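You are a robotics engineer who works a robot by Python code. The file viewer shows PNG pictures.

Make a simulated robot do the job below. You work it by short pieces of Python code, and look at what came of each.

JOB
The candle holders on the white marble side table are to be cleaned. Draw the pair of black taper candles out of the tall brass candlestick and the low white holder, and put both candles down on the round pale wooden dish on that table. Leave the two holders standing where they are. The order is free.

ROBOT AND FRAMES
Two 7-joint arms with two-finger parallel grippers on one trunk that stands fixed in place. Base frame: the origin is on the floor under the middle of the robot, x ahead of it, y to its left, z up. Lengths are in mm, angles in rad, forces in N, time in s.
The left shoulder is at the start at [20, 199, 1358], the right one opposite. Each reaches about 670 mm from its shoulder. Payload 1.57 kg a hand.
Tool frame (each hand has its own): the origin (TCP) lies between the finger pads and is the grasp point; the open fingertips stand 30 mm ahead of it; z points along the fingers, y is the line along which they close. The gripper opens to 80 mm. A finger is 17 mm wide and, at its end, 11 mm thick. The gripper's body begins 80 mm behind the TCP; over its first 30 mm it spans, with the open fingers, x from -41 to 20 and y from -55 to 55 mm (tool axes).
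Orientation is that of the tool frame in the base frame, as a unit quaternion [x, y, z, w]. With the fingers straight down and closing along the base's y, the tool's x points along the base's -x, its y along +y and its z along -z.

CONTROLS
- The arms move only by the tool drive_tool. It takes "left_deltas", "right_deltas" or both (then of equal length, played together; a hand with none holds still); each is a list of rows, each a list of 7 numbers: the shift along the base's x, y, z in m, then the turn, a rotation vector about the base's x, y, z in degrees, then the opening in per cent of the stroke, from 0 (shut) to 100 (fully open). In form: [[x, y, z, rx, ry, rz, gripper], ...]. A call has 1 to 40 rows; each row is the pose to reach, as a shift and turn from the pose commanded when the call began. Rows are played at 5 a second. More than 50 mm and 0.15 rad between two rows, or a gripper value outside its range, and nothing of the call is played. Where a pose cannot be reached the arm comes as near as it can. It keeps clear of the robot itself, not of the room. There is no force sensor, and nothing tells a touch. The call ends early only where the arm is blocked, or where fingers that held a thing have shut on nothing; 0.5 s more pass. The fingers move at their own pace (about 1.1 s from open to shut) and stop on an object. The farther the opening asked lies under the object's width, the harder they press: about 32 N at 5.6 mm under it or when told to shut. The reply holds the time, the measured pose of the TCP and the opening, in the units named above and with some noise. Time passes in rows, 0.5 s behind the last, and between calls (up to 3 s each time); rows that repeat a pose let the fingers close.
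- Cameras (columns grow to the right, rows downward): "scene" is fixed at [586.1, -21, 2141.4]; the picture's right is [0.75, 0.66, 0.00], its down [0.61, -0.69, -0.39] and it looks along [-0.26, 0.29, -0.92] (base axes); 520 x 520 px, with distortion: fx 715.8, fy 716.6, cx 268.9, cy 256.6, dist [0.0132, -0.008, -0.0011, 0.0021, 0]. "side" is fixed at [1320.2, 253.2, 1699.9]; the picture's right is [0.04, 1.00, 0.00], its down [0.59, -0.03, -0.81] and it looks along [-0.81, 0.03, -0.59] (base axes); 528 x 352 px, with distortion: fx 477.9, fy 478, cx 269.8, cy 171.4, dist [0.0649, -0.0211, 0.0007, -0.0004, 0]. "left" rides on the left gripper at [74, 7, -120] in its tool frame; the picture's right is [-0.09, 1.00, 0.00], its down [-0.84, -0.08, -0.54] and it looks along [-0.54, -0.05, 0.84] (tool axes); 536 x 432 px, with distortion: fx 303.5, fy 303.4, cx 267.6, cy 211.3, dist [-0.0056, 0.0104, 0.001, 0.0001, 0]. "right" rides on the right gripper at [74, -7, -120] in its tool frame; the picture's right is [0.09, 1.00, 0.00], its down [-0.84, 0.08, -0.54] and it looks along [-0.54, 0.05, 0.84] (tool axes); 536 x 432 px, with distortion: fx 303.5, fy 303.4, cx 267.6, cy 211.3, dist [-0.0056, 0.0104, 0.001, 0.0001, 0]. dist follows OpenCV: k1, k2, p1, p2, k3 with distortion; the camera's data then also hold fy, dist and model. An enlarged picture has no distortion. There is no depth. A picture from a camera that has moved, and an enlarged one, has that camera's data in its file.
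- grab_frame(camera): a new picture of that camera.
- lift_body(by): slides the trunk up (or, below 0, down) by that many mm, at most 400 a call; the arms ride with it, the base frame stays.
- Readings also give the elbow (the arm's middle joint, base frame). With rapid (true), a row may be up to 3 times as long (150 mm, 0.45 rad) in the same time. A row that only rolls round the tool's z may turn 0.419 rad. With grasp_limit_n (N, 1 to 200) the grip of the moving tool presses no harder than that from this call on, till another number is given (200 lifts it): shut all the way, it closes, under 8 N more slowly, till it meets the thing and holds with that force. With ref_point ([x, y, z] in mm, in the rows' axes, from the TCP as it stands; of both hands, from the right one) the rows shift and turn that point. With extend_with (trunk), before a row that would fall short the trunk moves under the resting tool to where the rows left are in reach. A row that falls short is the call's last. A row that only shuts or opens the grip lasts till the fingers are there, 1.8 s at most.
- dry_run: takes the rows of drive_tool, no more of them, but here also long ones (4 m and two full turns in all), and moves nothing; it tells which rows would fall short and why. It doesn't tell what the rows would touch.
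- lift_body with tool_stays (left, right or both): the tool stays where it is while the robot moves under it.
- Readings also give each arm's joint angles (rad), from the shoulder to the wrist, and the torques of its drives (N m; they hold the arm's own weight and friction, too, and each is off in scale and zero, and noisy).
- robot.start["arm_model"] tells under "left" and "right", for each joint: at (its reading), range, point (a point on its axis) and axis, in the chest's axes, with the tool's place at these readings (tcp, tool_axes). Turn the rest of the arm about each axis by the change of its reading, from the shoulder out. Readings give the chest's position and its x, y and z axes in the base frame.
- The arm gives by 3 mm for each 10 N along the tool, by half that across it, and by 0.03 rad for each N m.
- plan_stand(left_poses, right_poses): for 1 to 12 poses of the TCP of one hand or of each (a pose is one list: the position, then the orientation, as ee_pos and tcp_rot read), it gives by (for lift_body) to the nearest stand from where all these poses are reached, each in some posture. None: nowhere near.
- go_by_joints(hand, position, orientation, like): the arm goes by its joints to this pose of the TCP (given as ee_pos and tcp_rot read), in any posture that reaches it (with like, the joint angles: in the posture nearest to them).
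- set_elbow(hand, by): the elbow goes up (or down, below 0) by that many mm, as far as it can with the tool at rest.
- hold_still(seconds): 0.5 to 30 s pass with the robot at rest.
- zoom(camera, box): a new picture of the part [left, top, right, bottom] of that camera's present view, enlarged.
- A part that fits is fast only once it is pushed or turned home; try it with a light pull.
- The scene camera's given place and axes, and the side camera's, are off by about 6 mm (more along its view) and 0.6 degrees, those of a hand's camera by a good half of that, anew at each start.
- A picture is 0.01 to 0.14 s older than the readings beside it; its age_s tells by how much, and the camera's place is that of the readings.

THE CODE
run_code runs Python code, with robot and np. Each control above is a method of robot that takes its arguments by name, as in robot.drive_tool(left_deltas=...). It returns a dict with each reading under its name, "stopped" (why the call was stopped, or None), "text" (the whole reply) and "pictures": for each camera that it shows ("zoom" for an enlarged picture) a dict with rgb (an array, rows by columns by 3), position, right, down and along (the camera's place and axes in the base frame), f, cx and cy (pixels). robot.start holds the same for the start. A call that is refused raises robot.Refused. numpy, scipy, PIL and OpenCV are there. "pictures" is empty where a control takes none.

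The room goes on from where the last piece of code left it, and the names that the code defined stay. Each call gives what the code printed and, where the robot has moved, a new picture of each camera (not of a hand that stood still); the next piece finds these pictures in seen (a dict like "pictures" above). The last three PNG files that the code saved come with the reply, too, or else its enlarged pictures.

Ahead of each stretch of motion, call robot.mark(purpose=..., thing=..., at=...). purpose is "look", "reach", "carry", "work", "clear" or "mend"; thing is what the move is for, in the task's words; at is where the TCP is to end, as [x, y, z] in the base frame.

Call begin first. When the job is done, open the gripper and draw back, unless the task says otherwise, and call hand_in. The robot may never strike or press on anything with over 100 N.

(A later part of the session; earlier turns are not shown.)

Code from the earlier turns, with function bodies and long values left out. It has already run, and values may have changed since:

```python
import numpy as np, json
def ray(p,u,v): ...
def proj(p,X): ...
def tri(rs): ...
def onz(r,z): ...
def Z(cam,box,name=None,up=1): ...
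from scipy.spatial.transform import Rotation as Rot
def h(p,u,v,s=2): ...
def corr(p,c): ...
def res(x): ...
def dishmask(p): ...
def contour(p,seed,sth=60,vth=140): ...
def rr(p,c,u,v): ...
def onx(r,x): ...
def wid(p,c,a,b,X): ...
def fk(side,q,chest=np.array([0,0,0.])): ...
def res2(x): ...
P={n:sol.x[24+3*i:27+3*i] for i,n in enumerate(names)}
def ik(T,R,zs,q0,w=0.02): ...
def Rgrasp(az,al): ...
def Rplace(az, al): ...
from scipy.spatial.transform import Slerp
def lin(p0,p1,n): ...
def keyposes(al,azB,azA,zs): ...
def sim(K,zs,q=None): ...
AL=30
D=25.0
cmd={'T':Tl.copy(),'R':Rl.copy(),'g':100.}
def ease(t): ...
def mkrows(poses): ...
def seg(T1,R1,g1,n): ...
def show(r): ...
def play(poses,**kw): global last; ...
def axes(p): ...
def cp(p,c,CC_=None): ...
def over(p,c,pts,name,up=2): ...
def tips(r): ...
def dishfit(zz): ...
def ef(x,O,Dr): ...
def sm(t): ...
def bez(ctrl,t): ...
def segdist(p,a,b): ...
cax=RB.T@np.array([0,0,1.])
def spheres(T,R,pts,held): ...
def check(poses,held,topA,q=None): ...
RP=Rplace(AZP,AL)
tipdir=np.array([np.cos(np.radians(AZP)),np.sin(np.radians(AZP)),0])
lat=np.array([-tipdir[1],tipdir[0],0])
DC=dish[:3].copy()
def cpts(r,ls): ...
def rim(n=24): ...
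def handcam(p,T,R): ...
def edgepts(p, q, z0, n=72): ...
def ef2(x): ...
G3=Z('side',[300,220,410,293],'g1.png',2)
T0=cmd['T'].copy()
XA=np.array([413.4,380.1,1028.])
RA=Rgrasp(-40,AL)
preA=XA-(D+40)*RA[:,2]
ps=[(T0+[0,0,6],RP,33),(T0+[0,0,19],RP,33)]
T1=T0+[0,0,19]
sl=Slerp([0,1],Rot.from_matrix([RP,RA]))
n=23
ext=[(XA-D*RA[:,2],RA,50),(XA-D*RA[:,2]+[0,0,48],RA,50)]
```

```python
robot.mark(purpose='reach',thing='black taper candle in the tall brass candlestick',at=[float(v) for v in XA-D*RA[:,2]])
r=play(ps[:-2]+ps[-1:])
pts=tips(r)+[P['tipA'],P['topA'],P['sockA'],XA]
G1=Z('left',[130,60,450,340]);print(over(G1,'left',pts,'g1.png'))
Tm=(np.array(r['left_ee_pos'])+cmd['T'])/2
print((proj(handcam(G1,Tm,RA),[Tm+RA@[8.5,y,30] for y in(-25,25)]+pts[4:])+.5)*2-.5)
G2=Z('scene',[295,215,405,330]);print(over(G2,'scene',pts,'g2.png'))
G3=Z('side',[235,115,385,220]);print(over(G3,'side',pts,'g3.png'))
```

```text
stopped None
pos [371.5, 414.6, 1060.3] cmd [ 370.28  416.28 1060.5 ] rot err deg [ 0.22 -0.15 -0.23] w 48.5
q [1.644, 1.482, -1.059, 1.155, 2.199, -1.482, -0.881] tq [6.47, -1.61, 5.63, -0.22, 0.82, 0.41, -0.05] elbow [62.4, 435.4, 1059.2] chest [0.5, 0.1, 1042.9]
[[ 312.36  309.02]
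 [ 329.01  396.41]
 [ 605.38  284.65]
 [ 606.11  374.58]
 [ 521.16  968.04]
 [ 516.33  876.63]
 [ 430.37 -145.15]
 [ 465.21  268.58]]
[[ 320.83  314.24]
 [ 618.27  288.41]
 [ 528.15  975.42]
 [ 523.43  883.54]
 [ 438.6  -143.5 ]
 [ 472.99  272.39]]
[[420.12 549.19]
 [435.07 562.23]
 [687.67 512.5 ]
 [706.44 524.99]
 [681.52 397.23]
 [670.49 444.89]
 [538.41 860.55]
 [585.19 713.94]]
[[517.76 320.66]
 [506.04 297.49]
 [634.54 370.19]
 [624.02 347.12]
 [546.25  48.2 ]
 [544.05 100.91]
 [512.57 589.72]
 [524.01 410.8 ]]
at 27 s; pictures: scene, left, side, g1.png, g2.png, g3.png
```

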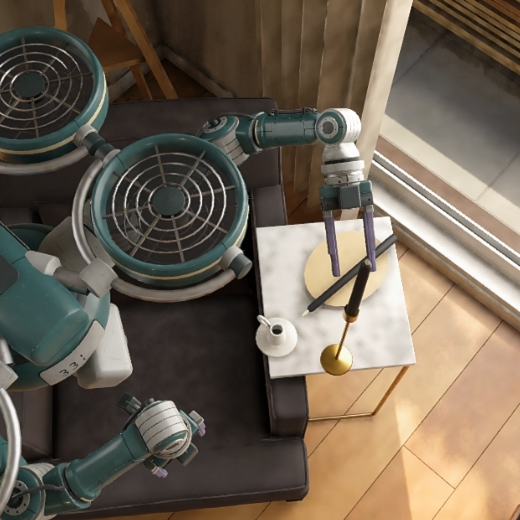

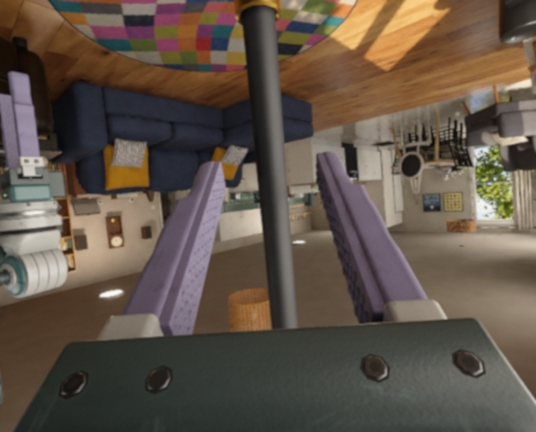

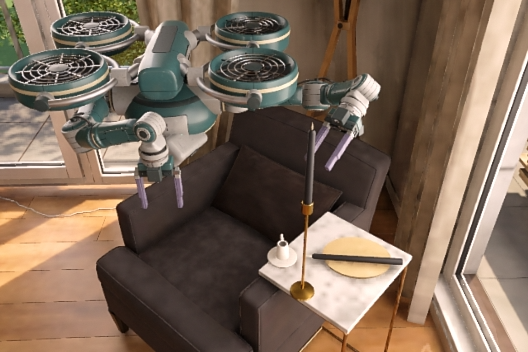

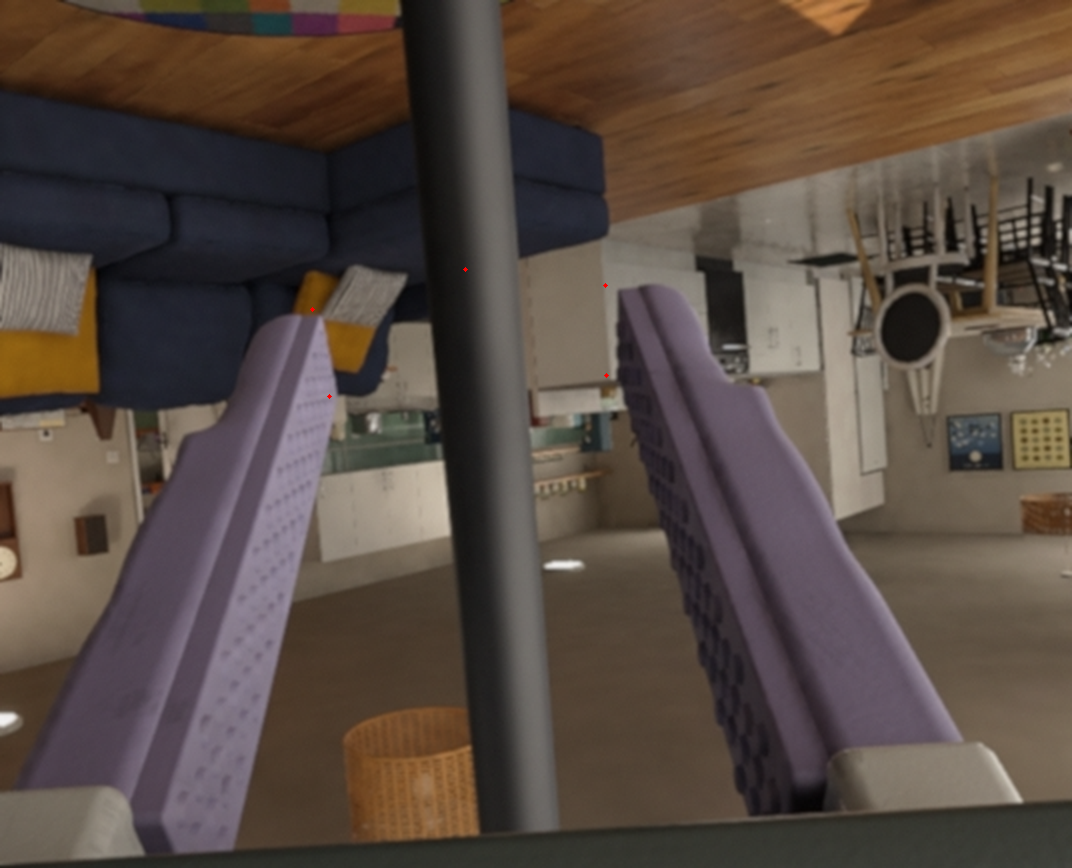

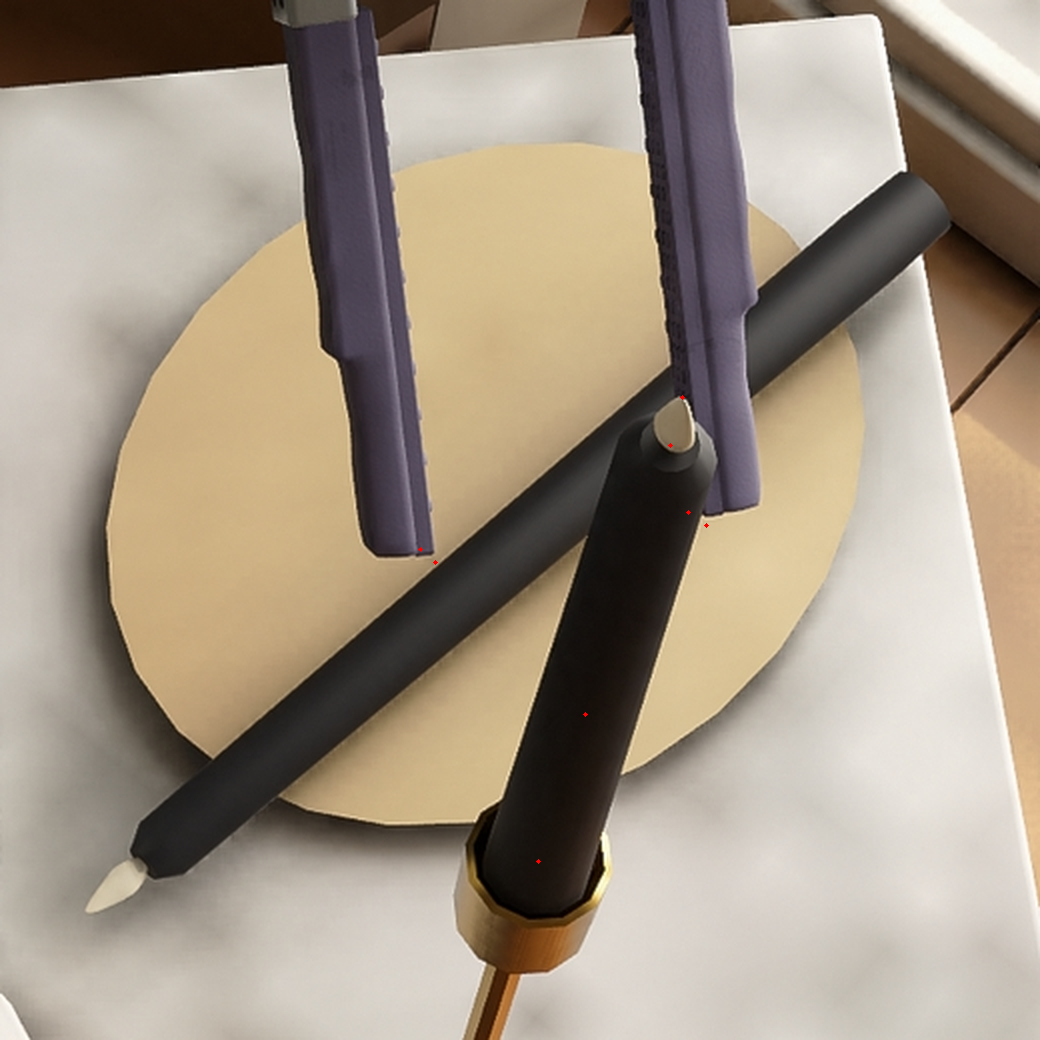

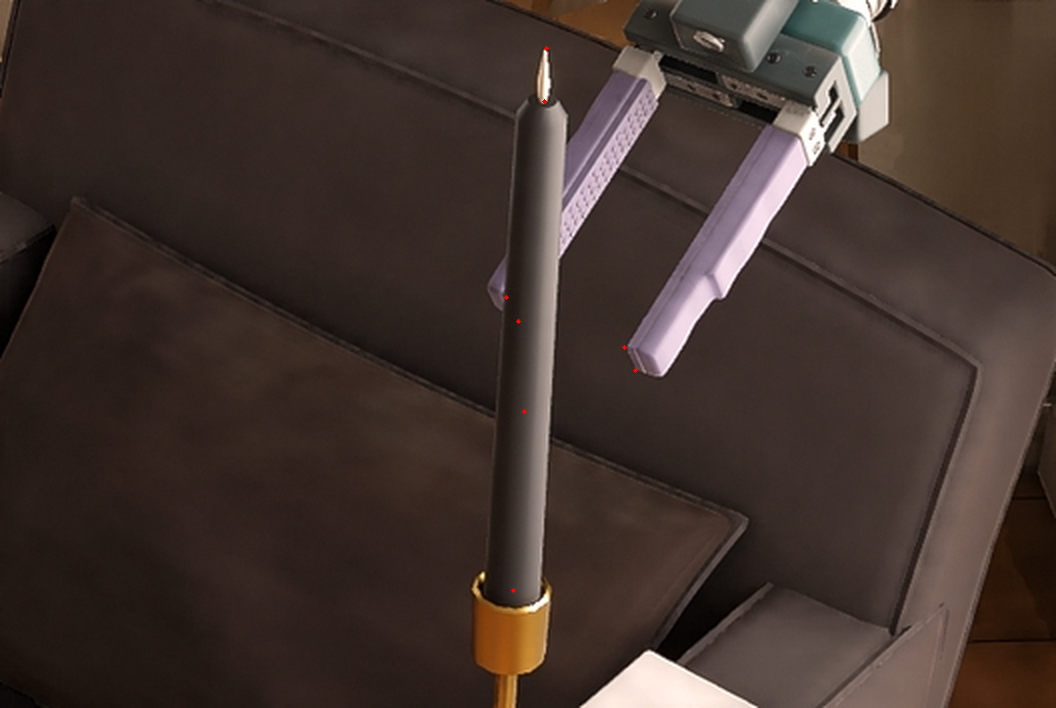

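```python
TA=XA-D*RA[:,2]
robot.mark(purpose='reach',thing='black taper candle in the tall brass candlestick',at=[float(v) for v in TA])
r=play(seg(TA,RA,45,5)+[(TA,RA,0)])
pts=tips(r)+[P['tipA'],P['topA'],P['sockA'],P['baseA'],XA]
G1=Z('left',[130,0,450,280],'g1.png',2)
G2=Z('scene',[300,250,400,380]);over(G2,'scene',pts,'g2.png')
G3=Z('side',[235,115,385,220]);over(G3,'side',pts,'g3.png')
```

```text
stopped None
pos [397.4, 393.9, 1039.7] cmd [ 396.81  394.02 1040.5 ] rot err deg [-0.04  0.05 -0.17] w 18.0
q [1.567, 1.454, -1.093, 1.229, 2.22, -1.339, -0.866] tq [6.75, -0.34, 5.85, -0.19, 0.86, 0.44, -0.02] elbow [70.3, 434.3, 1057.0] chest [0.4, 0.1, 1042.9]
at 29 s; pictures: scene, left, side, g1.png, g2.png, g3.png
```

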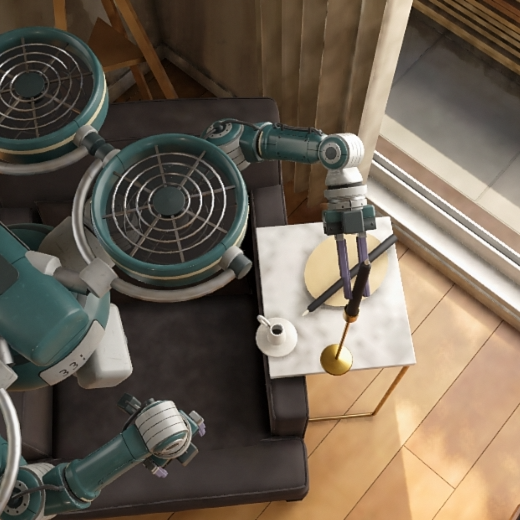

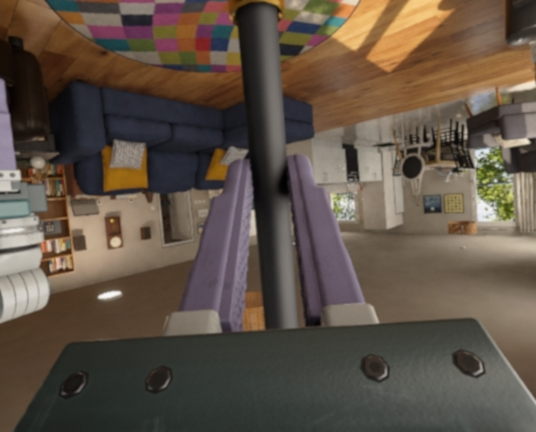

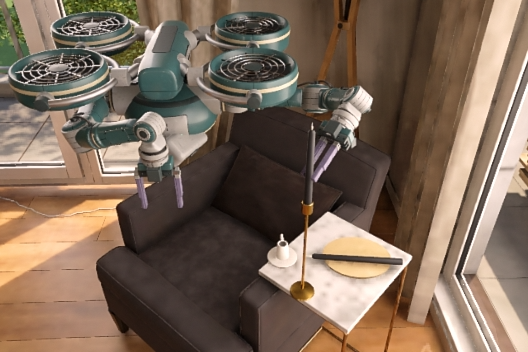

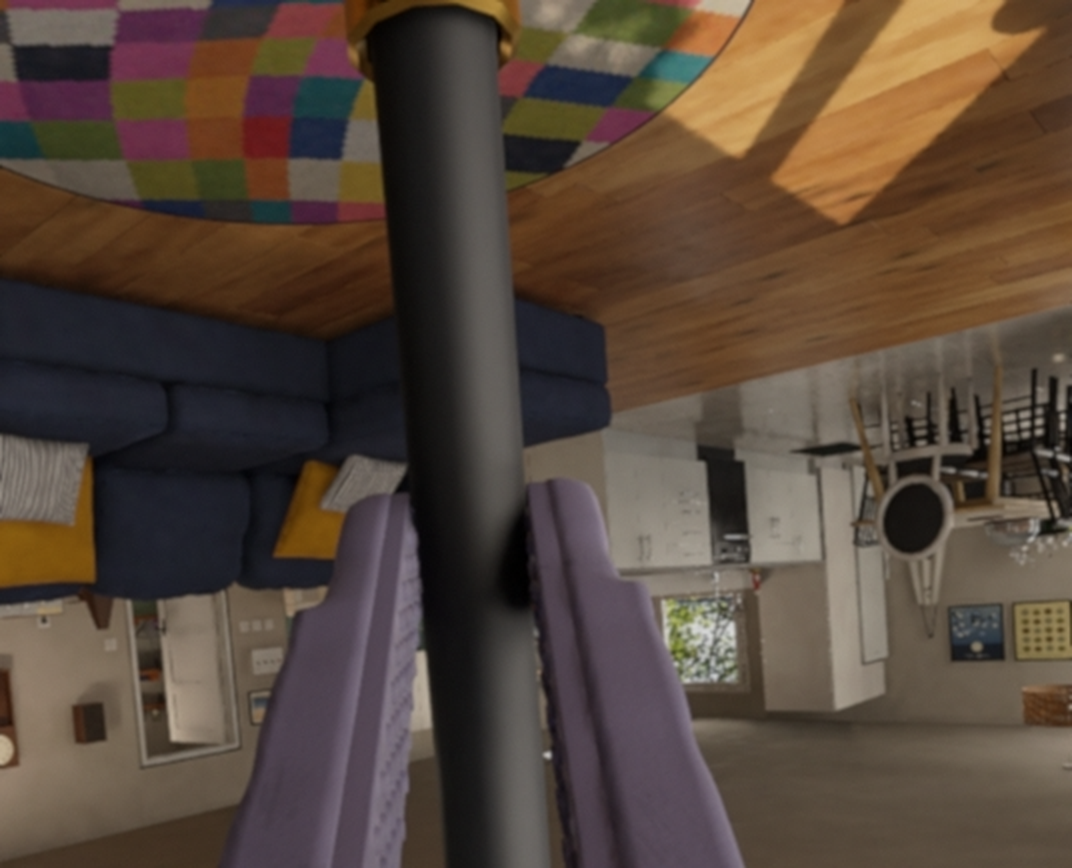

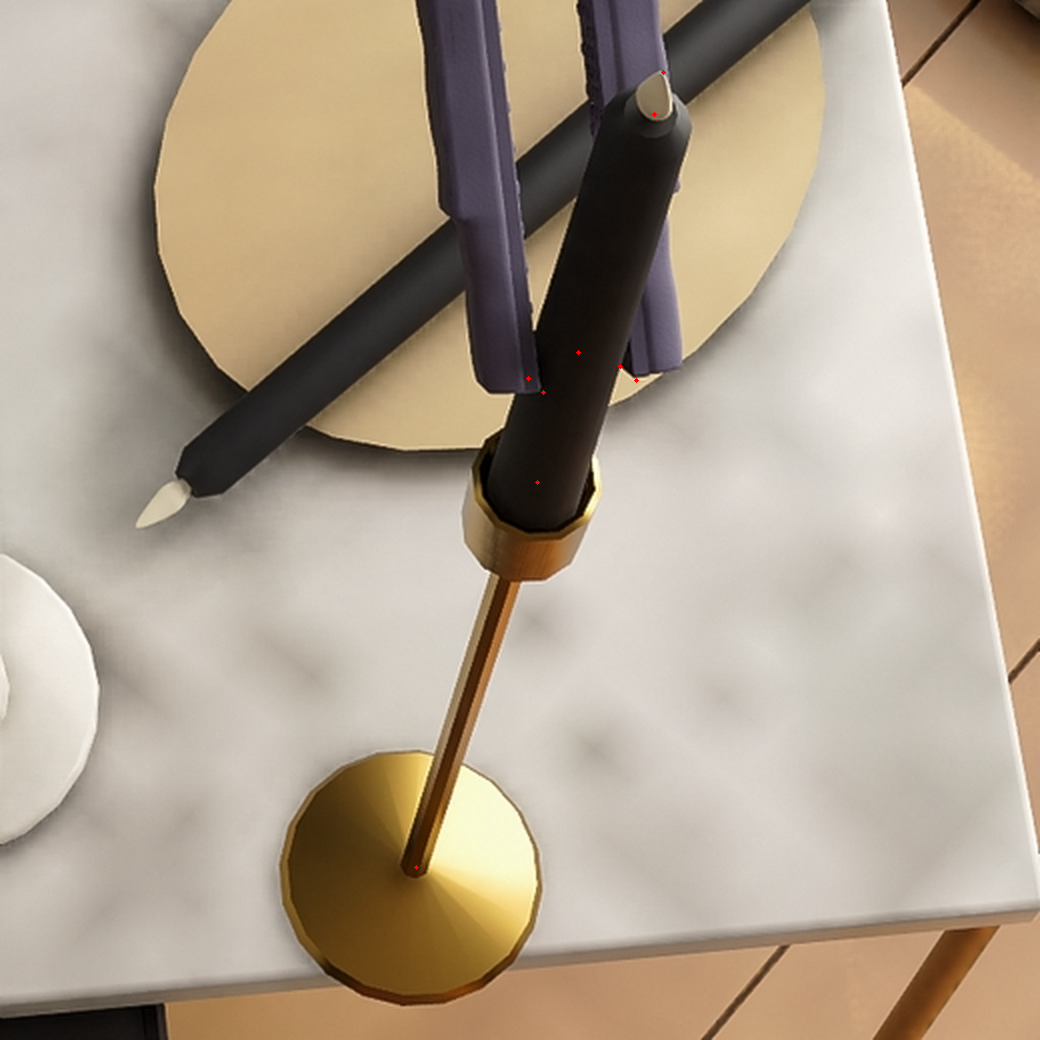

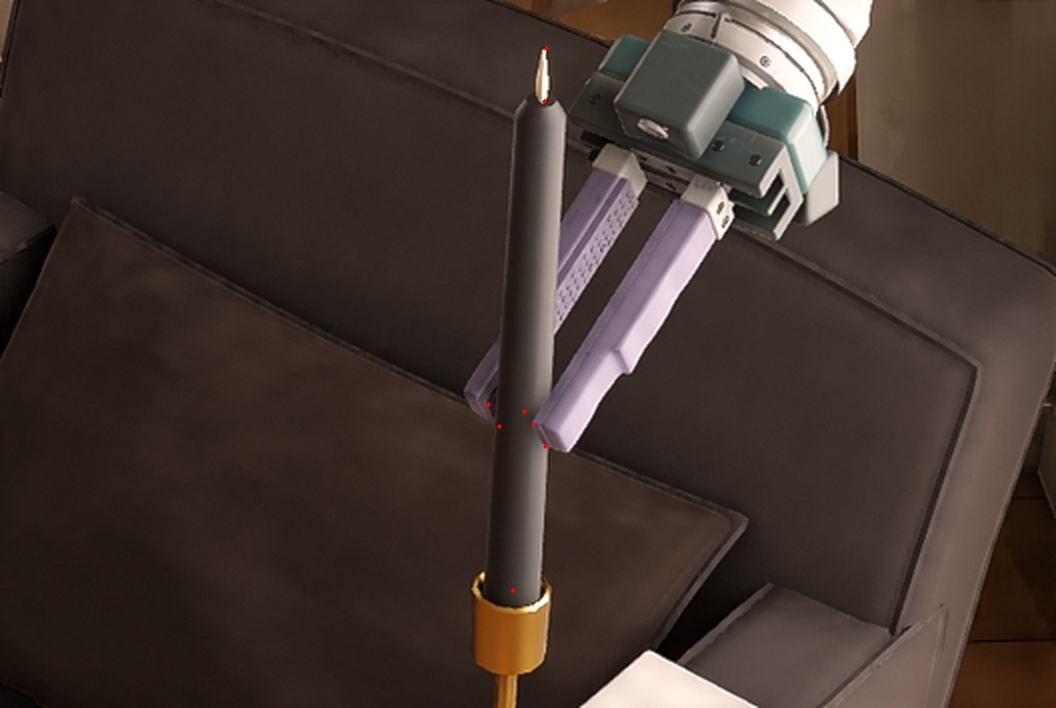

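```python
print(robot.dry_run(left_deltas=mkrows([(TA+[0,0,z],RA,0) for z in (10,20,30,40,50)]))['text'])
robot.mark(purpose='work',thing='draw the candle out of the tall brass candlestick',at=[float(v) for v in TA+[0,0,46]])
r=play(seg(TA+[0,0,10],RA,0,3))
G2=Z('scene',[300,250,400,380]);over(G2,'scene',pts[4:],'g2.png')
G3=Z('side',[235,115,385,220]);over(G3,'side',pts[4:],'g3.png')
```

```text
every row is in reach
stopped None
pos [397.8, 393.5, 1049.7] cmd [ 396.81  394.02 1050.5 ] rot err deg [-0.04  0.05 -0.17] w 18.0
q [1.597, 1.433, -1.073, 1.206, 2.192, -1.375, -0.841] tq [7.47, -1.22, 6.22, -0.28, 0.85, 0.45, 0.01] elbow [75.7, 431.2, 1057.4] chest [0.4, 0.1, 1042.9]
at 30 s; pictures: scene, left, side, g2.png, g3.png
```

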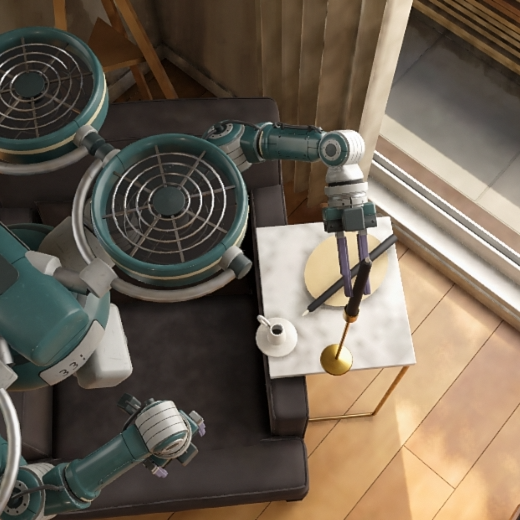

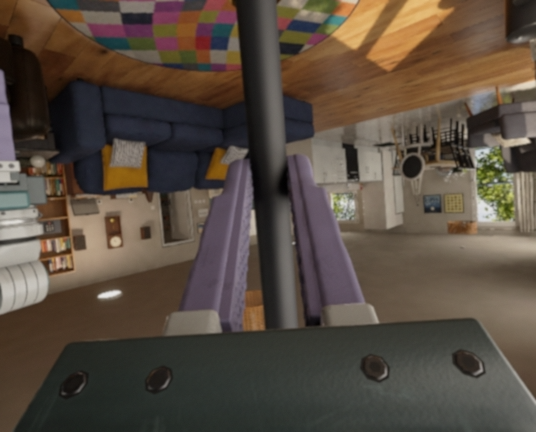

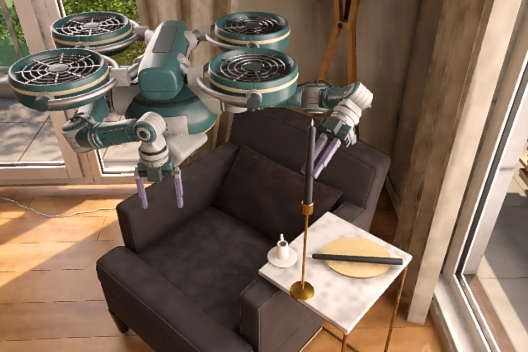

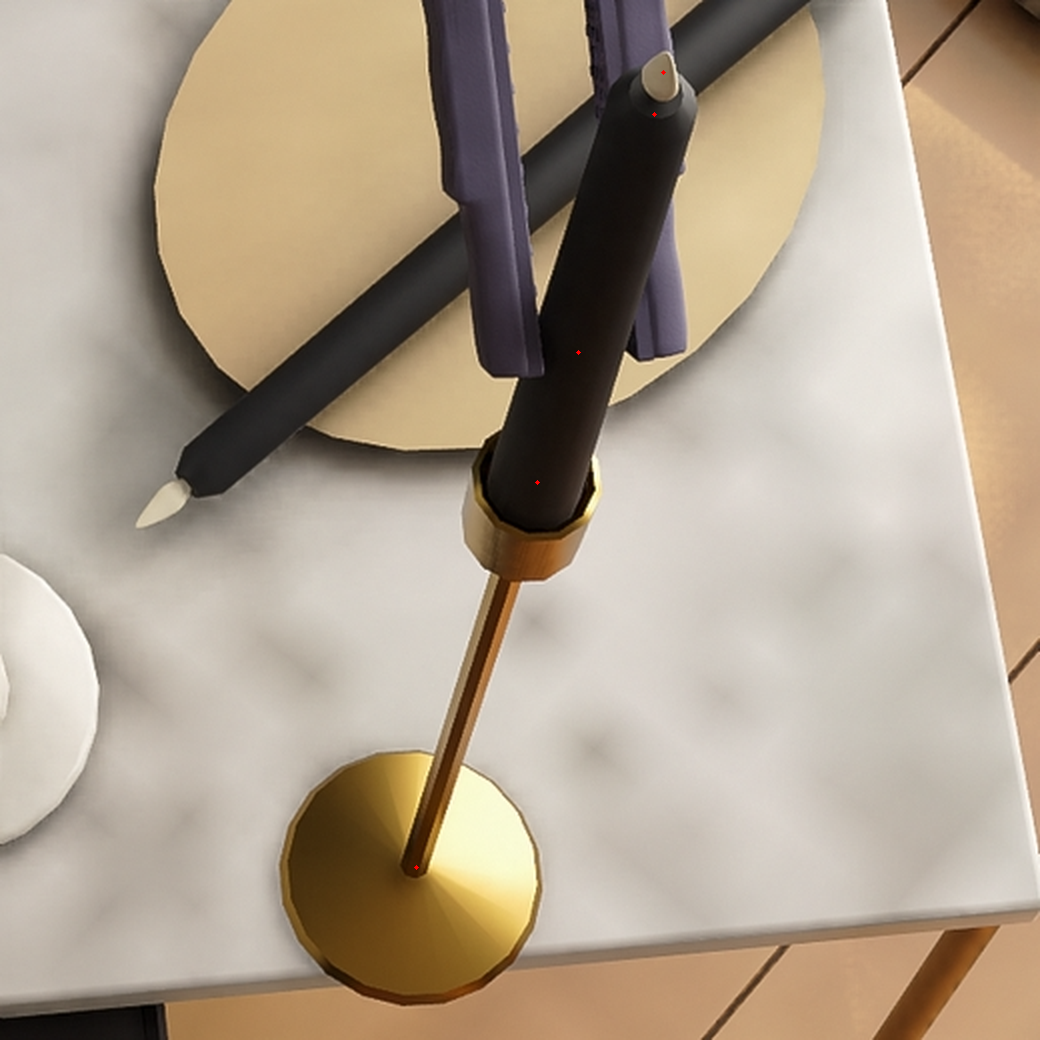

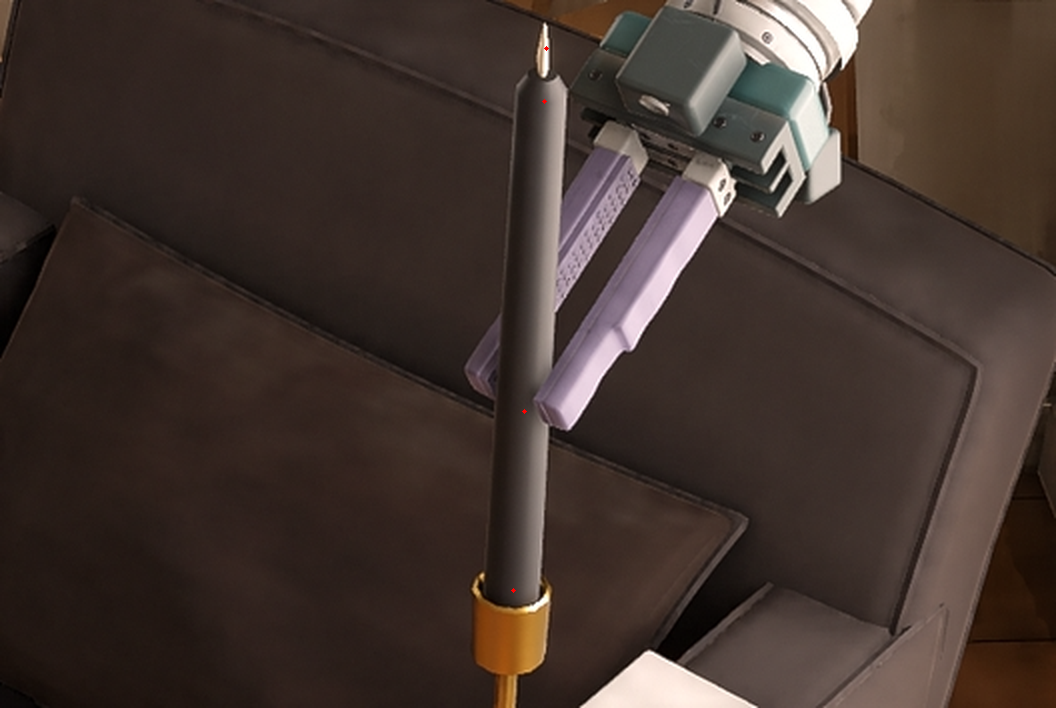

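```python
PA=DC-lat*22-tipdir*5+[0,0,9.8]
X0=cmd['T']+D*RA[:,2]
ps=[(X0+[0,0,z]-D*RA[:,2],RA,0) for z in (4,12,21,29,35)]
X1=X0+[0,0,35]; X2=PA+[0,0,28]
sl=Slerp([0,1],Rot.from_matrix([RA,RP])); n=28
def trap(u,a=0.2):
    u=np.clip(u,0,1); return min(1,(u*u/(2*a) if u<a else (u-a/2 if u<1-a else 1-a-(1-u)**2/(2*a)))/(1-a))
for i in range(1,n+1):
    t=i/n; e=0.12*t+0.88*trap(t,0.3)
    X=bez([X1,X1+[-25,25,32],X1+[-135,125,40],X2+[15,-35,290],X2+[0,0,110],X2],e); R=sl(trap((t-0.26)/0.72)).as_matrix()
    ps.append((X-D*R[:,2],R,0))
check(ps,(-114,147),931)
print([ (T+D*R[:,2]-114*(R@cax)-P['sockA']).round() for T,R,_ in ps[3:16]])
print(robot.dry_run(left_deltas=mkrows(ps))['text'])
```

```text
0 [ 397.  394. 1054.] step 4 0.000 [ 1.61  1.43 -1.07  1.2   2.18 -1.39 -0.83] e0.0 A -20 candle B 279 candle fan 22 fore low 926
1 [ 397.  394. 1062.] step 8 0.000 [ 1.64  1.41 -1.06  1.18  2.15 -1.42 -0.81] e0.0 A -12 candle B 286 candle fan 20 fore low 934
2 [ 397.  394. 1072.] step 9 0.000 [ 1.68  1.38 -1.04  1.15  2.13 -1.46 -0.79] e0.0 A -3 candle B 294 candle fan 17 fore low 943
3 [ 397.  394. 1080.] step 8 0.000 [ 1.71  1.36 -1.04  1.12  2.11 -1.49 -0.78] e0.0 A 5 candle B 301 candle fan 14 fore low 951
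4 [ 397.  394. 1086.] step 6 0.000 [ 1.73  1.34 -1.03  1.1   2.09 -1.51 -0.77] e0.0 A 11 candle B 307 candle fan 12 fore low 957
5 [ 396.  395. 1087.] step 2 0.000 [ 1.74  1.34 -1.03  1.1   2.09 -1.52 -0.77] e0.0 A 12 candle B 307 candle fan 12 fore low 958
6 [ 394.  397. 1088.] step 3 0.000 [ 1.75  1.34 -1.03  1.09  2.08 -1.53 -0.77] e0.0 A 14 candle B 309 candle fan 12 fore low 960
7 [ 391.  400. 1091.] step 5 0.000 [ 1.76  1.34 -1.02  1.07  2.08 -1.55 -0.78] e0.0 A 17 candle B 310 candle fan 13 fore low 963
8 [ 387.  404. 1094.] step 7 0.000 [ 1.78  1.34 -1.02  1.05  2.07 -1.58 -0.78] e0.0 A 22 candle B 312 candle fan 13 fore low 965
9 [ 380.  410. 1097.] step 9 0.000 [ 1.8   1.34 -1.01  1.02  2.06 -1.61 -0.79] e0.0 A 27 candle B 314 candle fan 12 fore low 968
10 [ 372.  418. 1099.] step 12 0.000 [ 1.82  1.35 -1.01  0.99  2.05 -1.65 -0.81] e0.0 A 35 candle B 315 candle fan 12 fore low 971
11 [ 362.  428. 1100.] step 14 0.000 [ 1.84  1.36 -1.    0.95  2.04 -1.7  -0.84] e0.0 A 45 candle B 315 candle fan 12 fore low 972
12 [ 350.  440. 1099.] step 17 0.007 [ 1.87  1.36 -0.99  0.89  2.01 -1.76 -0.88] e0.0 A 57 candle B 312 candle fan 12 fore low 970
13 [ 337.  454. 1094.] step 19 0.034 [ 1.92  1.35 -0.99  0.81  1.95 -1.84 -0.96] e0.0 A 73 candle B 308 candle fan 9 fore low 965
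14 [ 325.  468. 1086.] step 20 0.062 [ 1.99  1.32 -1.01  0.69  1.85 -1.93 -1.08] e0.0 A 93 candle B 303 candle fan 2 fore low 956
15 [ 315.  481. 1074.] step 21 0.089 [ 2.09  1.27 -1.07  0.55  1.73 -2.01 -1.24] e0.0 A 115 candle B 298 candle fan -8 fore low 944
16 [ 305.  493. 1058.] step 22 0.110 [ 2.27  1.24 -1.44  0.43  1.79 -2.01 -1.43] e0.1 A 136 candle B 295 candle fan -17 fore low 929
17 [ 297.  504. 1039.] step 24 0.112 [ 2.28  1.23 -1.53  0.4   1.76 -2.01 -1.57] e0.0 A 150 candle B 292 candle fan -18 fore low 911
18 [ 291.  514. 1016.] step 26 0.112 [ 2.24  1.29 -1.56  0.51  1.73 -1.98 -1.63] e0.0 A 154 candle B 289 candle fan -7 fore low 891
19 [285. 523. 989.] step 28 0.112 [ 2.19  1.37 -1.59  0.65  1.72 -1.92 -1.67] e0.0 A 150 candle B 288 candle fan 7 fore low 869
20 [281. 531. 960.] step 31 0.112 [ 2.13  1.44 -1.63  0.8   1.71 -1.85 -1.7 ] e0.0 A 138 candle B 287 finger fan 22 fore low 844
21 [278. 538. 928.] step 33 0.112 [ 2.07  1.51 -1.68  0.93  1.7  -1.75 -1.73] e0.0 A 120 candle B 267 finger fan 35 fore low 819
22 [275. 543. 895.] step 34 0.112 [ 2.    1.56 -1.74  1.05  1.68 -1.63 -1.75] e0.0 A 106 candle B 249 finger fan 46 fore low 792
23 [273. 548. 860.] step 35 0.112 [ 1.94  1.59 -1.81  1.15  1.64 -1.5  -1.76] e0.0 A 107 candle B 229 candle fan 53 fore low 766
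24 [272. 552. 826.] step 35 0.112 [ 1.87  1.61 -1.89  1.24  1.59 -1.36 -1.75] e0.0 A 111 candle B 192 candle fan 57 fore low 740
25 [271. 554. 794.] step 32 0.112 [ 1.8   1.6  -1.97  1.31  1.53 -1.23 -1.71] e0.0 A 115 candle B 154 candle fan 59 fore low 717
26 [271. 555. 767.] step 27 0.112 [ 1.73  1.57 -2.03  1.36  1.43 -1.11 -1.64] e0.0 A 120 candle B 122 candle fan 58 fore low 700
27 [271. 555. 744.] step 23 0.112 [ 1.67  1.53 -2.09  1.4   1.32 -1.03 -1.54] e0.0 A 123 body B 96 candle fan 57 fore low 687
28 [271. 554. 725.] step 19 0.107 [ 1.61  1.48 -2.14  1.43  1.19 -0.98 -1.43] e0.0 A 113 body B 80 candle fan 55 fore low 678
29 [271. 553. 711.] step 15 0.081 [ 1.55  1.43 -2.18  1.44  1.1  -0.95 -1.33] e0.0 A 106 body B 72 candle fan 55 fore low 671
30 [271. 553. 700.] step 11 0.054 [ 1.51  1.38 -2.2   1.43  1.03 -0.93 -1.26] e0.0 A 102 body B 70 candle fan 55 fore low 665
31 [271. 552. 692.] step 7 0.026 [ 1.48  1.35 -2.22  1.42  1.   -0.91 -1.22] e0.0 A 100 body B 70 candle fan 56 fore low 661
32 [271. 552. 689.] step 4 0.003 [ 1.47  1.34 -2.22  1.41  1.   -0.9  -1.21] e0.0 A 100 body B 70 candle fan 57 fore low 657
[array([0., 0., 7.]), array([ 0.,  0., 13.]), array([-1.,  1., 14.]), array([-2.,  3., 16.]), array([-5.,  6., 18.]), array([-10.,  10.,  21.]), array([-16.,  16.,  24.]), array([-24.,  24.,  27.]), array([-35.,  34.,  28.]), array([-47.,  47.,  26.]), array([-61.,  64.,  21.]), array([-76.,  84.,  12.]), array([-90., 106.,  -0.])]
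left hand would fall short: row 15, 16, 17, 18, 19, 20, 21, 22, 23 (row 15: the arm would meet the robot's body; short by 10.0 mm and 0.035 rad; another posture of the arm reaches the last pose; with extend_with the robot looks for a place from which the rows are in reach)
at 30 s; pictures: scene, side
```

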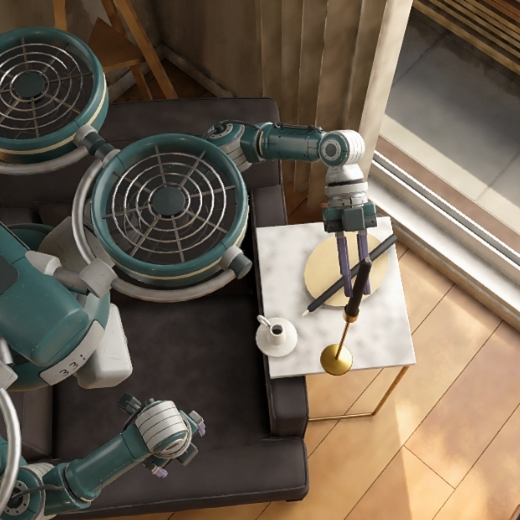

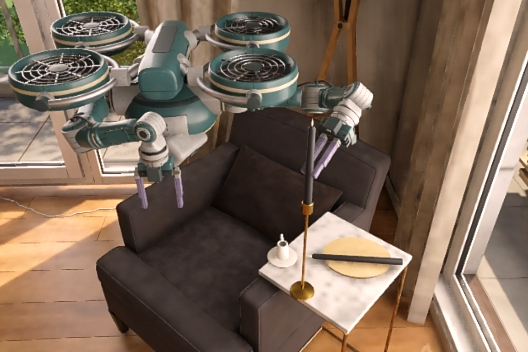

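```python
from scipy.interpolate import PchipInterpolator
W=np.array([X0,X0+[0,0,15],X0+[0,0,30],X0+[-7,6,38],X0+[-25,21,39],X0+[-50,42,27],X0+[-75,65,-20],X0+[-100,100,-110],X2+[15,-35,150],X2+[2,-4,50],X2])
sW=np.r_[0,np.cumsum(np.linalg.norm(np.diff(W,axis=0),axis=1))]; cur=PchipInterpolator(sW,W)
steps=np.array([4,8,9,9,9,11,14,18,22,26,29,31,31,31,30,29,28,26,24,22,20,18,16,14,12,10,8,6,3.])
big=steps[5:]; steps[5:]=big*(sW[-1]-steps[:5].sum())/big.sum(); ss=np.cumsum(steps); N=len(ss)
ps=[]
for i,sv in enumerate(ss):
    R=sl(trap((i-10)/(N-1-10),0.17)).as_matrix(); ps.append((cur(min(sv,sW[-1]))-D*R[:,2],R,0))
check(ps,(-114,147),931)
print([ (T+D*R[:,2]-114*(R@cax)-P['sockA']).round() for T,R,_ in ps[2:12]])
print(robot.dry_run(left_deltas=mkrows(ps))['text'])
```

```text
0 [ 397.  394. 1054.] step 4 0.000 [ 1.61  1.43 -1.07  1.2   2.18 -1.39 -0.83] e0.0 A -20 candle B 279 candle fan 22 fore low 926
1 [ 397.  394. 1062.] step 8 0.000 [ 1.64  1.41 -1.06  1.18  2.15 -1.42 -0.81] e0.0 A -12 candle B 286 candle fan 20 fore low 934
2 [ 397.  394. 1072.] step 9 0.000 [ 1.68  1.38 -1.04  1.15  2.13 -1.46 -0.79] e0.0 A -3 candle B 294 candle fan 17 fore low 943
3 [ 397.  394. 1080.] step 9 0.000 [ 1.71  1.36 -1.04  1.12  2.1  -1.49 -0.78] e0.0 A 6 candle B 302 candle fan 14 fore low 952
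4 [ 392.  398. 1087.] step 9 0.000 [ 1.74  1.35 -1.03  1.09  2.09 -1.53 -0.78] e0.0 A 13 candle B 307 candle fan 13 fore low 959
5 [ 384.  405. 1089.] step 11 0.000 [ 1.76  1.36 -1.02  1.08  2.09 -1.56 -0.79] e0.0 A 18 candle B 307 candle fan 16 fore low 961
6 [ 372.  415. 1089.] step 15 0.000 [ 1.77  1.39 -1.01  1.06  2.09 -1.6  -0.81] e0.0 A 26 candle B 305 candle fan 19 fore low 961
7 [ 358.  427. 1085.] step 19 0.000 [ 1.76  1.43 -1.01  1.05  2.11 -1.63 -0.85] e0.0 A 37 candle B 299 candle fan 25 fore low 957
8 [ 343.  439. 1074.] step 22 0.000 [ 1.73  1.49 -1.03  1.05  2.15 -1.64 -0.9 ] e0.0 A 49 candle B 288 candle fan 33 fore low 946
9 [ 331.  450. 1053.] step 27 0.000 [ 1.68  1.57 -1.08  1.07  2.24 -1.6  -0.99] e0.0 A 61 candle B 269 candle fan 44 fore low 924
10 [ 320.  461. 1026.] step 31 0.000 [ 1.62  1.64 -1.17  1.08  2.33 -1.55 -1.1 ] e0.0 A 77 candle B 246 candle fan 53 fore low 897
11 [311. 472. 997.] step 32 0.020 [ 1.58  1.68 -1.26  1.06  2.4  -1.53 -1.23] e0.0 A 92 candle B 226 candle fan 58 fore low 869
12 [304. 483. 969.] step 31 0.059 [ 1.55  1.68 -1.33  1.    2.42 -1.53 -1.36] e0.0 A 105 candle B 209 candle fan 58 fore low 839
13 [298. 494. 941.] step 31 0.099 [ 1.51  1.65 -1.37  0.94  2.38 -1.55 -1.49] e0.0 A 115 candle B 201 candle fan 56 fore low 811
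14 [292. 506. 915.] step 29 0.121 [ 1.49  1.62 -1.39  0.88  2.32 -1.56 -1.61] e0.0 A 119 candle B 202 candle fan 54 fore low 785
15 [287. 517. 890.] step 28 0.121 [ 1.46  1.59 -1.42  0.83  2.25 -1.54 -1.72] e0.0 A 117 candle B 210 candle fan 52 fore low 762
16 [282. 528. 865.] step 27 0.121 [ 1.43  1.56 -1.45  0.81  2.2  -1.5  -1.81] e0.0 A 109 candle B 213 finger fan 52 fore low 741
17 [278. 536. 842.] step 25 0.121 [ 1.4   1.55 -1.49  0.83  2.15 -1.44 -1.87] e0.0 A 105 candle B 205 finger fan 53 fore low 722
18 [276. 543. 820.] step 23 0.121 [ 1.36  1.55 -1.52  0.88  2.09 -1.35 -1.91] e0.0 A 106 candle B 200 finger fan 54 fore low 706
19 [274. 549. 799.] step 22 0.121 [ 1.33  1.54 -1.55  0.94  2.02 -1.26 -1.92] e0.0 A 108 candle B 197 candle fan 55 fore low 692
20 [272. 554. 780.] step 20 0.121 [ 1.3   1.54 -1.58  1.01  1.93 -1.18 -1.9 ] e0.0 A 110 candle B 176 candle fan 57 fore low 681
21 [271. 557. 762.] step 18 0.121 [ 1.27  1.54 -1.61  1.09  1.82 -1.09 -1.86] e0.0 A 113 candle B 150 candle fan 58 fore low 672
22 [271. 558. 746.] step 16 0.121 [ 1.25  1.53 -1.64  1.17  1.68 -1.02 -1.78] e0.0 A 116 candle B 125 candle fan 59 fore low 666
23 [271. 557. 732.] step 14 0.121 [ 1.22  1.51 -1.67  1.25  1.53 -0.97 -1.67] e0.0 A 119 candle B 104 candle fan 60 fore low 662
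24 [271. 556. 719.] step 13 0.121 [ 1.2   1.49 -1.7   1.32  1.36 -0.95 -1.56] e0.0 A 124 candle B 86 candle fan 62 fore low 660
25 [271. 555. 708.] step 11 0.121 [ 1.18  1.45 -1.73  1.37  1.18 -0.95 -1.44] e0.0 A 115 body B 75 candle fan 64 fore low 660
26 [271. 553. 699.] step 9 0.099 [ 1.15  1.42 -1.76  1.4   1.05 -0.96 -1.34] e0.0 A 106 body B 70 candle fan 66 fore low 660
27 [271. 552. 692.] step 7 0.059 [ 1.13  1.39 -1.78  1.41  0.97 -0.97 -1.29] e0.0 A 102 body B 69 candle fan 69 fore low 658
28 [271. 552. 689.] step 3 0.020 [ 1.12  1.38 -1.79  1.41  0.94 -0.97 -1.27] e0.0 A 100 body B 70 candle fan 70 fore low 657
[array([ 0.,  0., -1.]), array([0., 0., 8.]), array([-4.,  4., 15.]), array([-13.,  11.,  17.]), array([-24.,  21.,  17.]), array([-39.,  33.,  13.]), array([-53.,  45.,   2.]), array([-66.,  56., -20.]), array([-77.,  67., -47.]), array([-86.,  81., -76.])]
every row is in reach
at 30 s; pictures: scene, side
```

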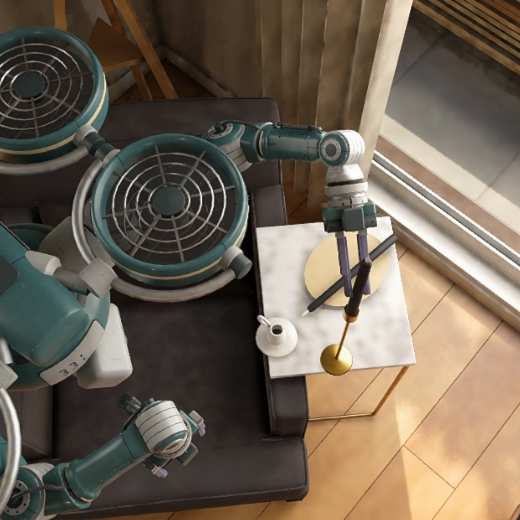

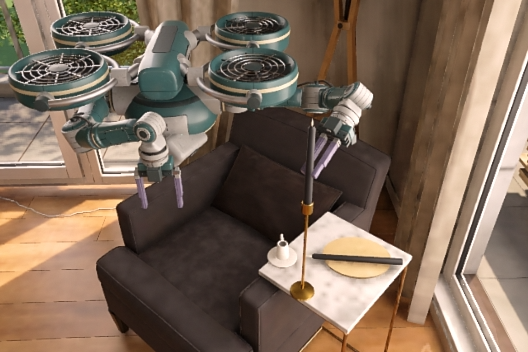

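```python
add=[1,2,3,4,5,5,4,3,2,1]
ps=[(T+[0,0,add[i] if i<len(add) else 0],R,g_) for i,(T,R,g_) in enumerate(ps)]
txt=robot.dry_run(left_deltas=mkrows(ps))['text']; print(txt)
if txt.startswith('every row'):
    robot.mark(purpose='carry',thing='black taper candle from the brass candlestick to the wooden dish',at=[float(v) for v in PA-D*RP[:,2]])
    r=play(ps)
    G1=Z('left',[0,0,536,432],'g1.png',2)
    G2=Z('scene',[280,205,400,325],'g2.png',2)
    G3=Z('side',[300,215,410,288],'g3.png',2)
```

```text
every row is in reach
stopped None
pos [270.6, 551.2, 689.6] cmd [270.81 552.14 688.6 ] rot err deg [ 0.29 -0.04  0.04] w 18.0
q [0.803, 1.375, -1.396, 1.41, 0.888, -1.023, -1.309] tq [6.79, 5.48, 5.15, -0.91, -0.48, -0.01, 0.01] elbow [74.6, 427.2, 996.5] chest [0.3, 0.1, 1042.7]
at 37 s; pictures: scene, left, side, g1.png, g2.png, g3.png
```

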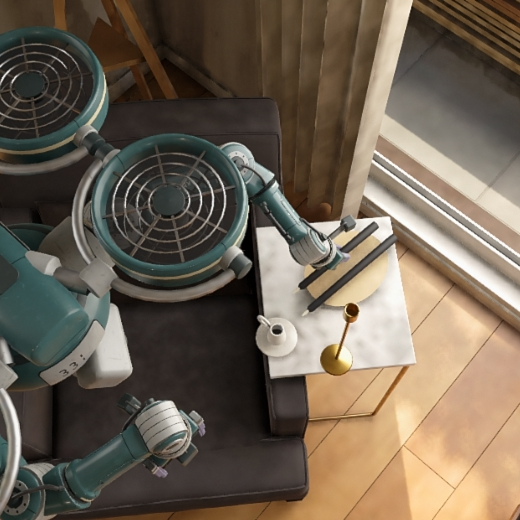

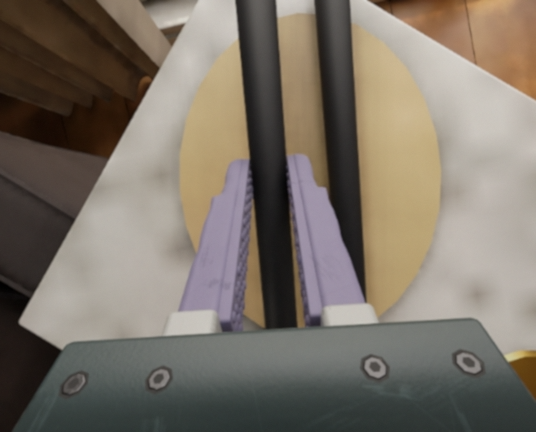

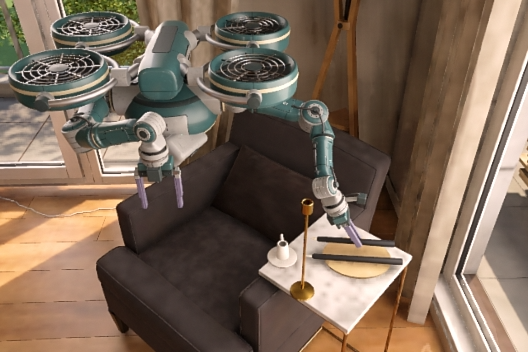

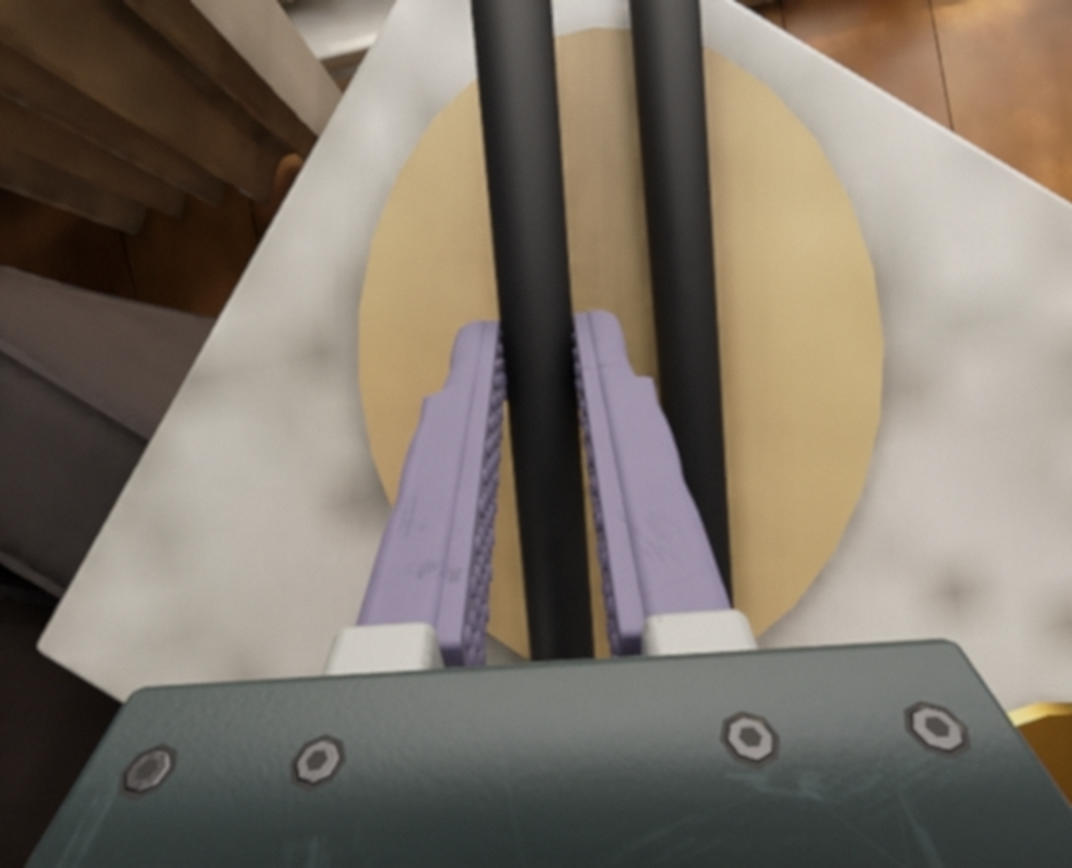

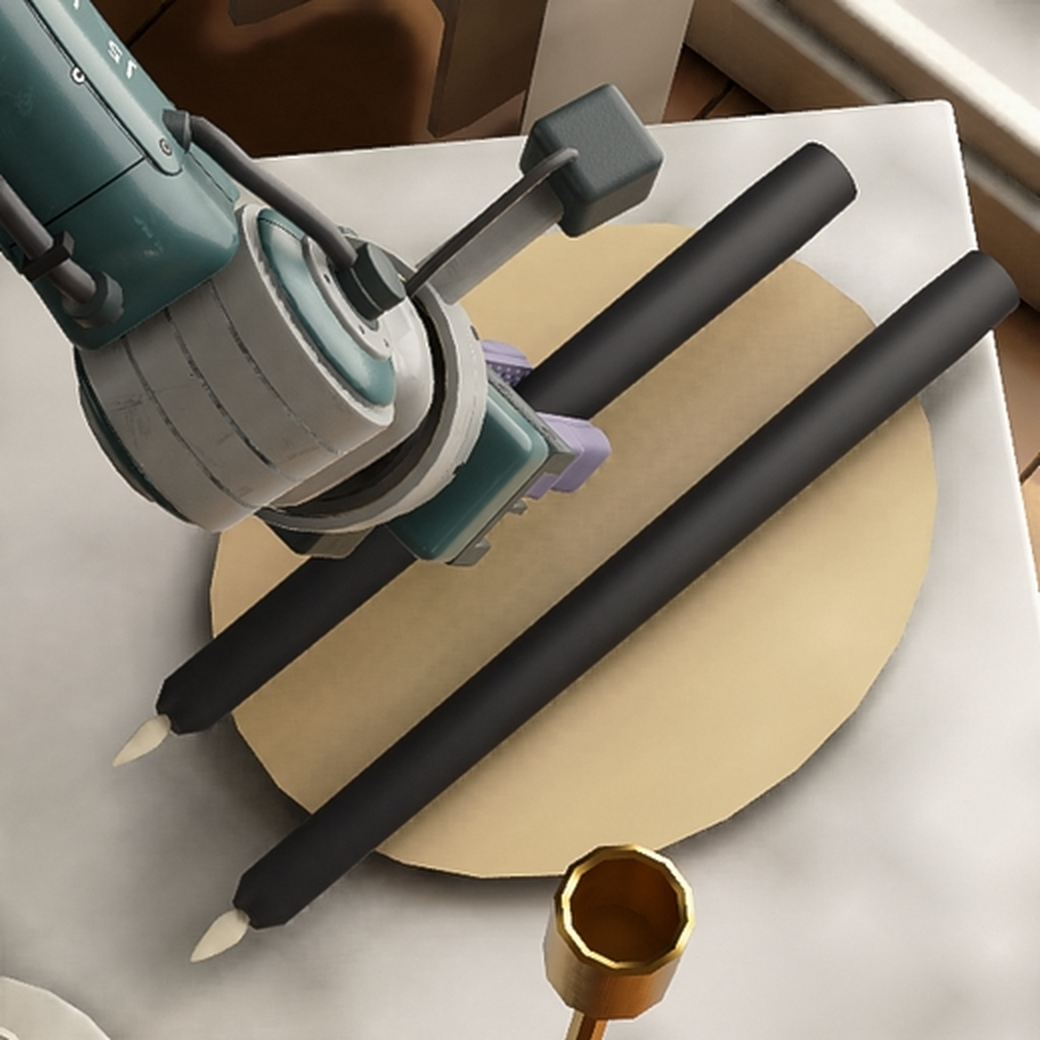

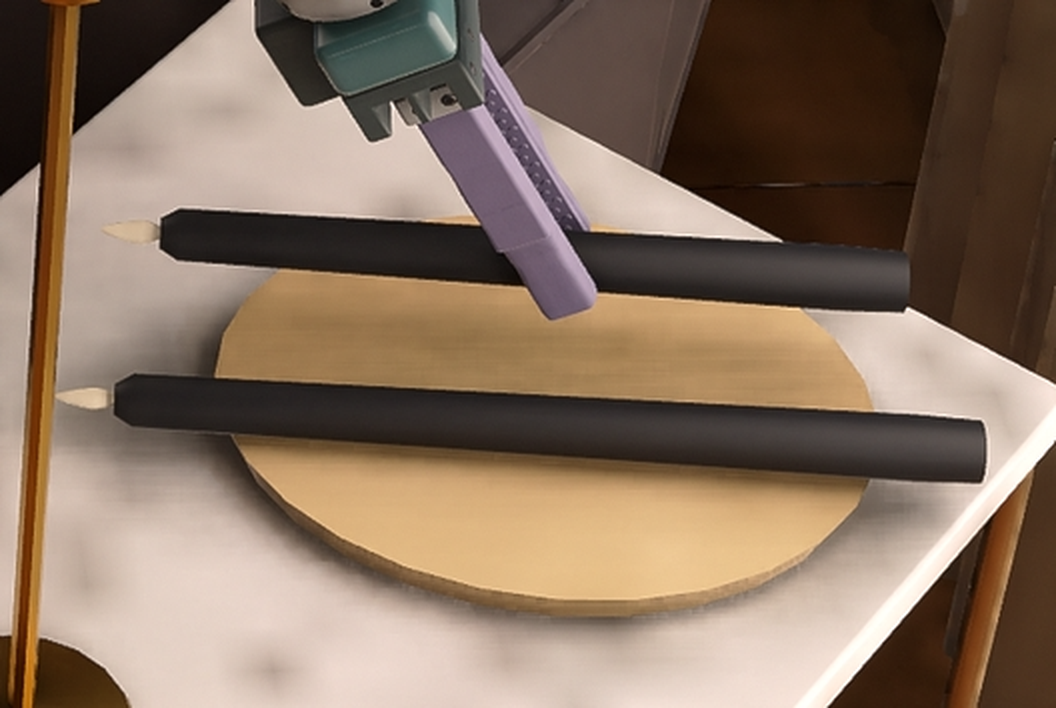

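```python
a1=tri([rr(G2,'scene',163,720),rr(G3,'side',161,233)]); a2=tri([rr(G2,'scene',836,169),rr(G3,'side',908,282)])
b1=tri([rr(G2,'scene',241,915),rr(G3,'side',114,399)]); b2=tri([rr(G2,'scene',997,277),rr(G3,'side',984,452)])
for v in (a1,a2,b1,b2): print(v[0],np.round(v[1],1),'along %.1f lat %.1f'%((v[0]-DC)@tipdir,(v[0]-DC)@lat))
```

```text
[253.24 436.85 665.85] [0.4 0.4] along 124.1 lat -25.0
[285.34 670.77 667.78] [0.1 0.1] along -112.0 lat -22.4
[296.2  418.87 635.56] [0.2 0.2] along 136.6 lat 19.8
[331.41 687.68 638.85] [0.1 0.1] along -134.5 lat 21.2
at 37 s; pictures: none, as the robot has not moved
```

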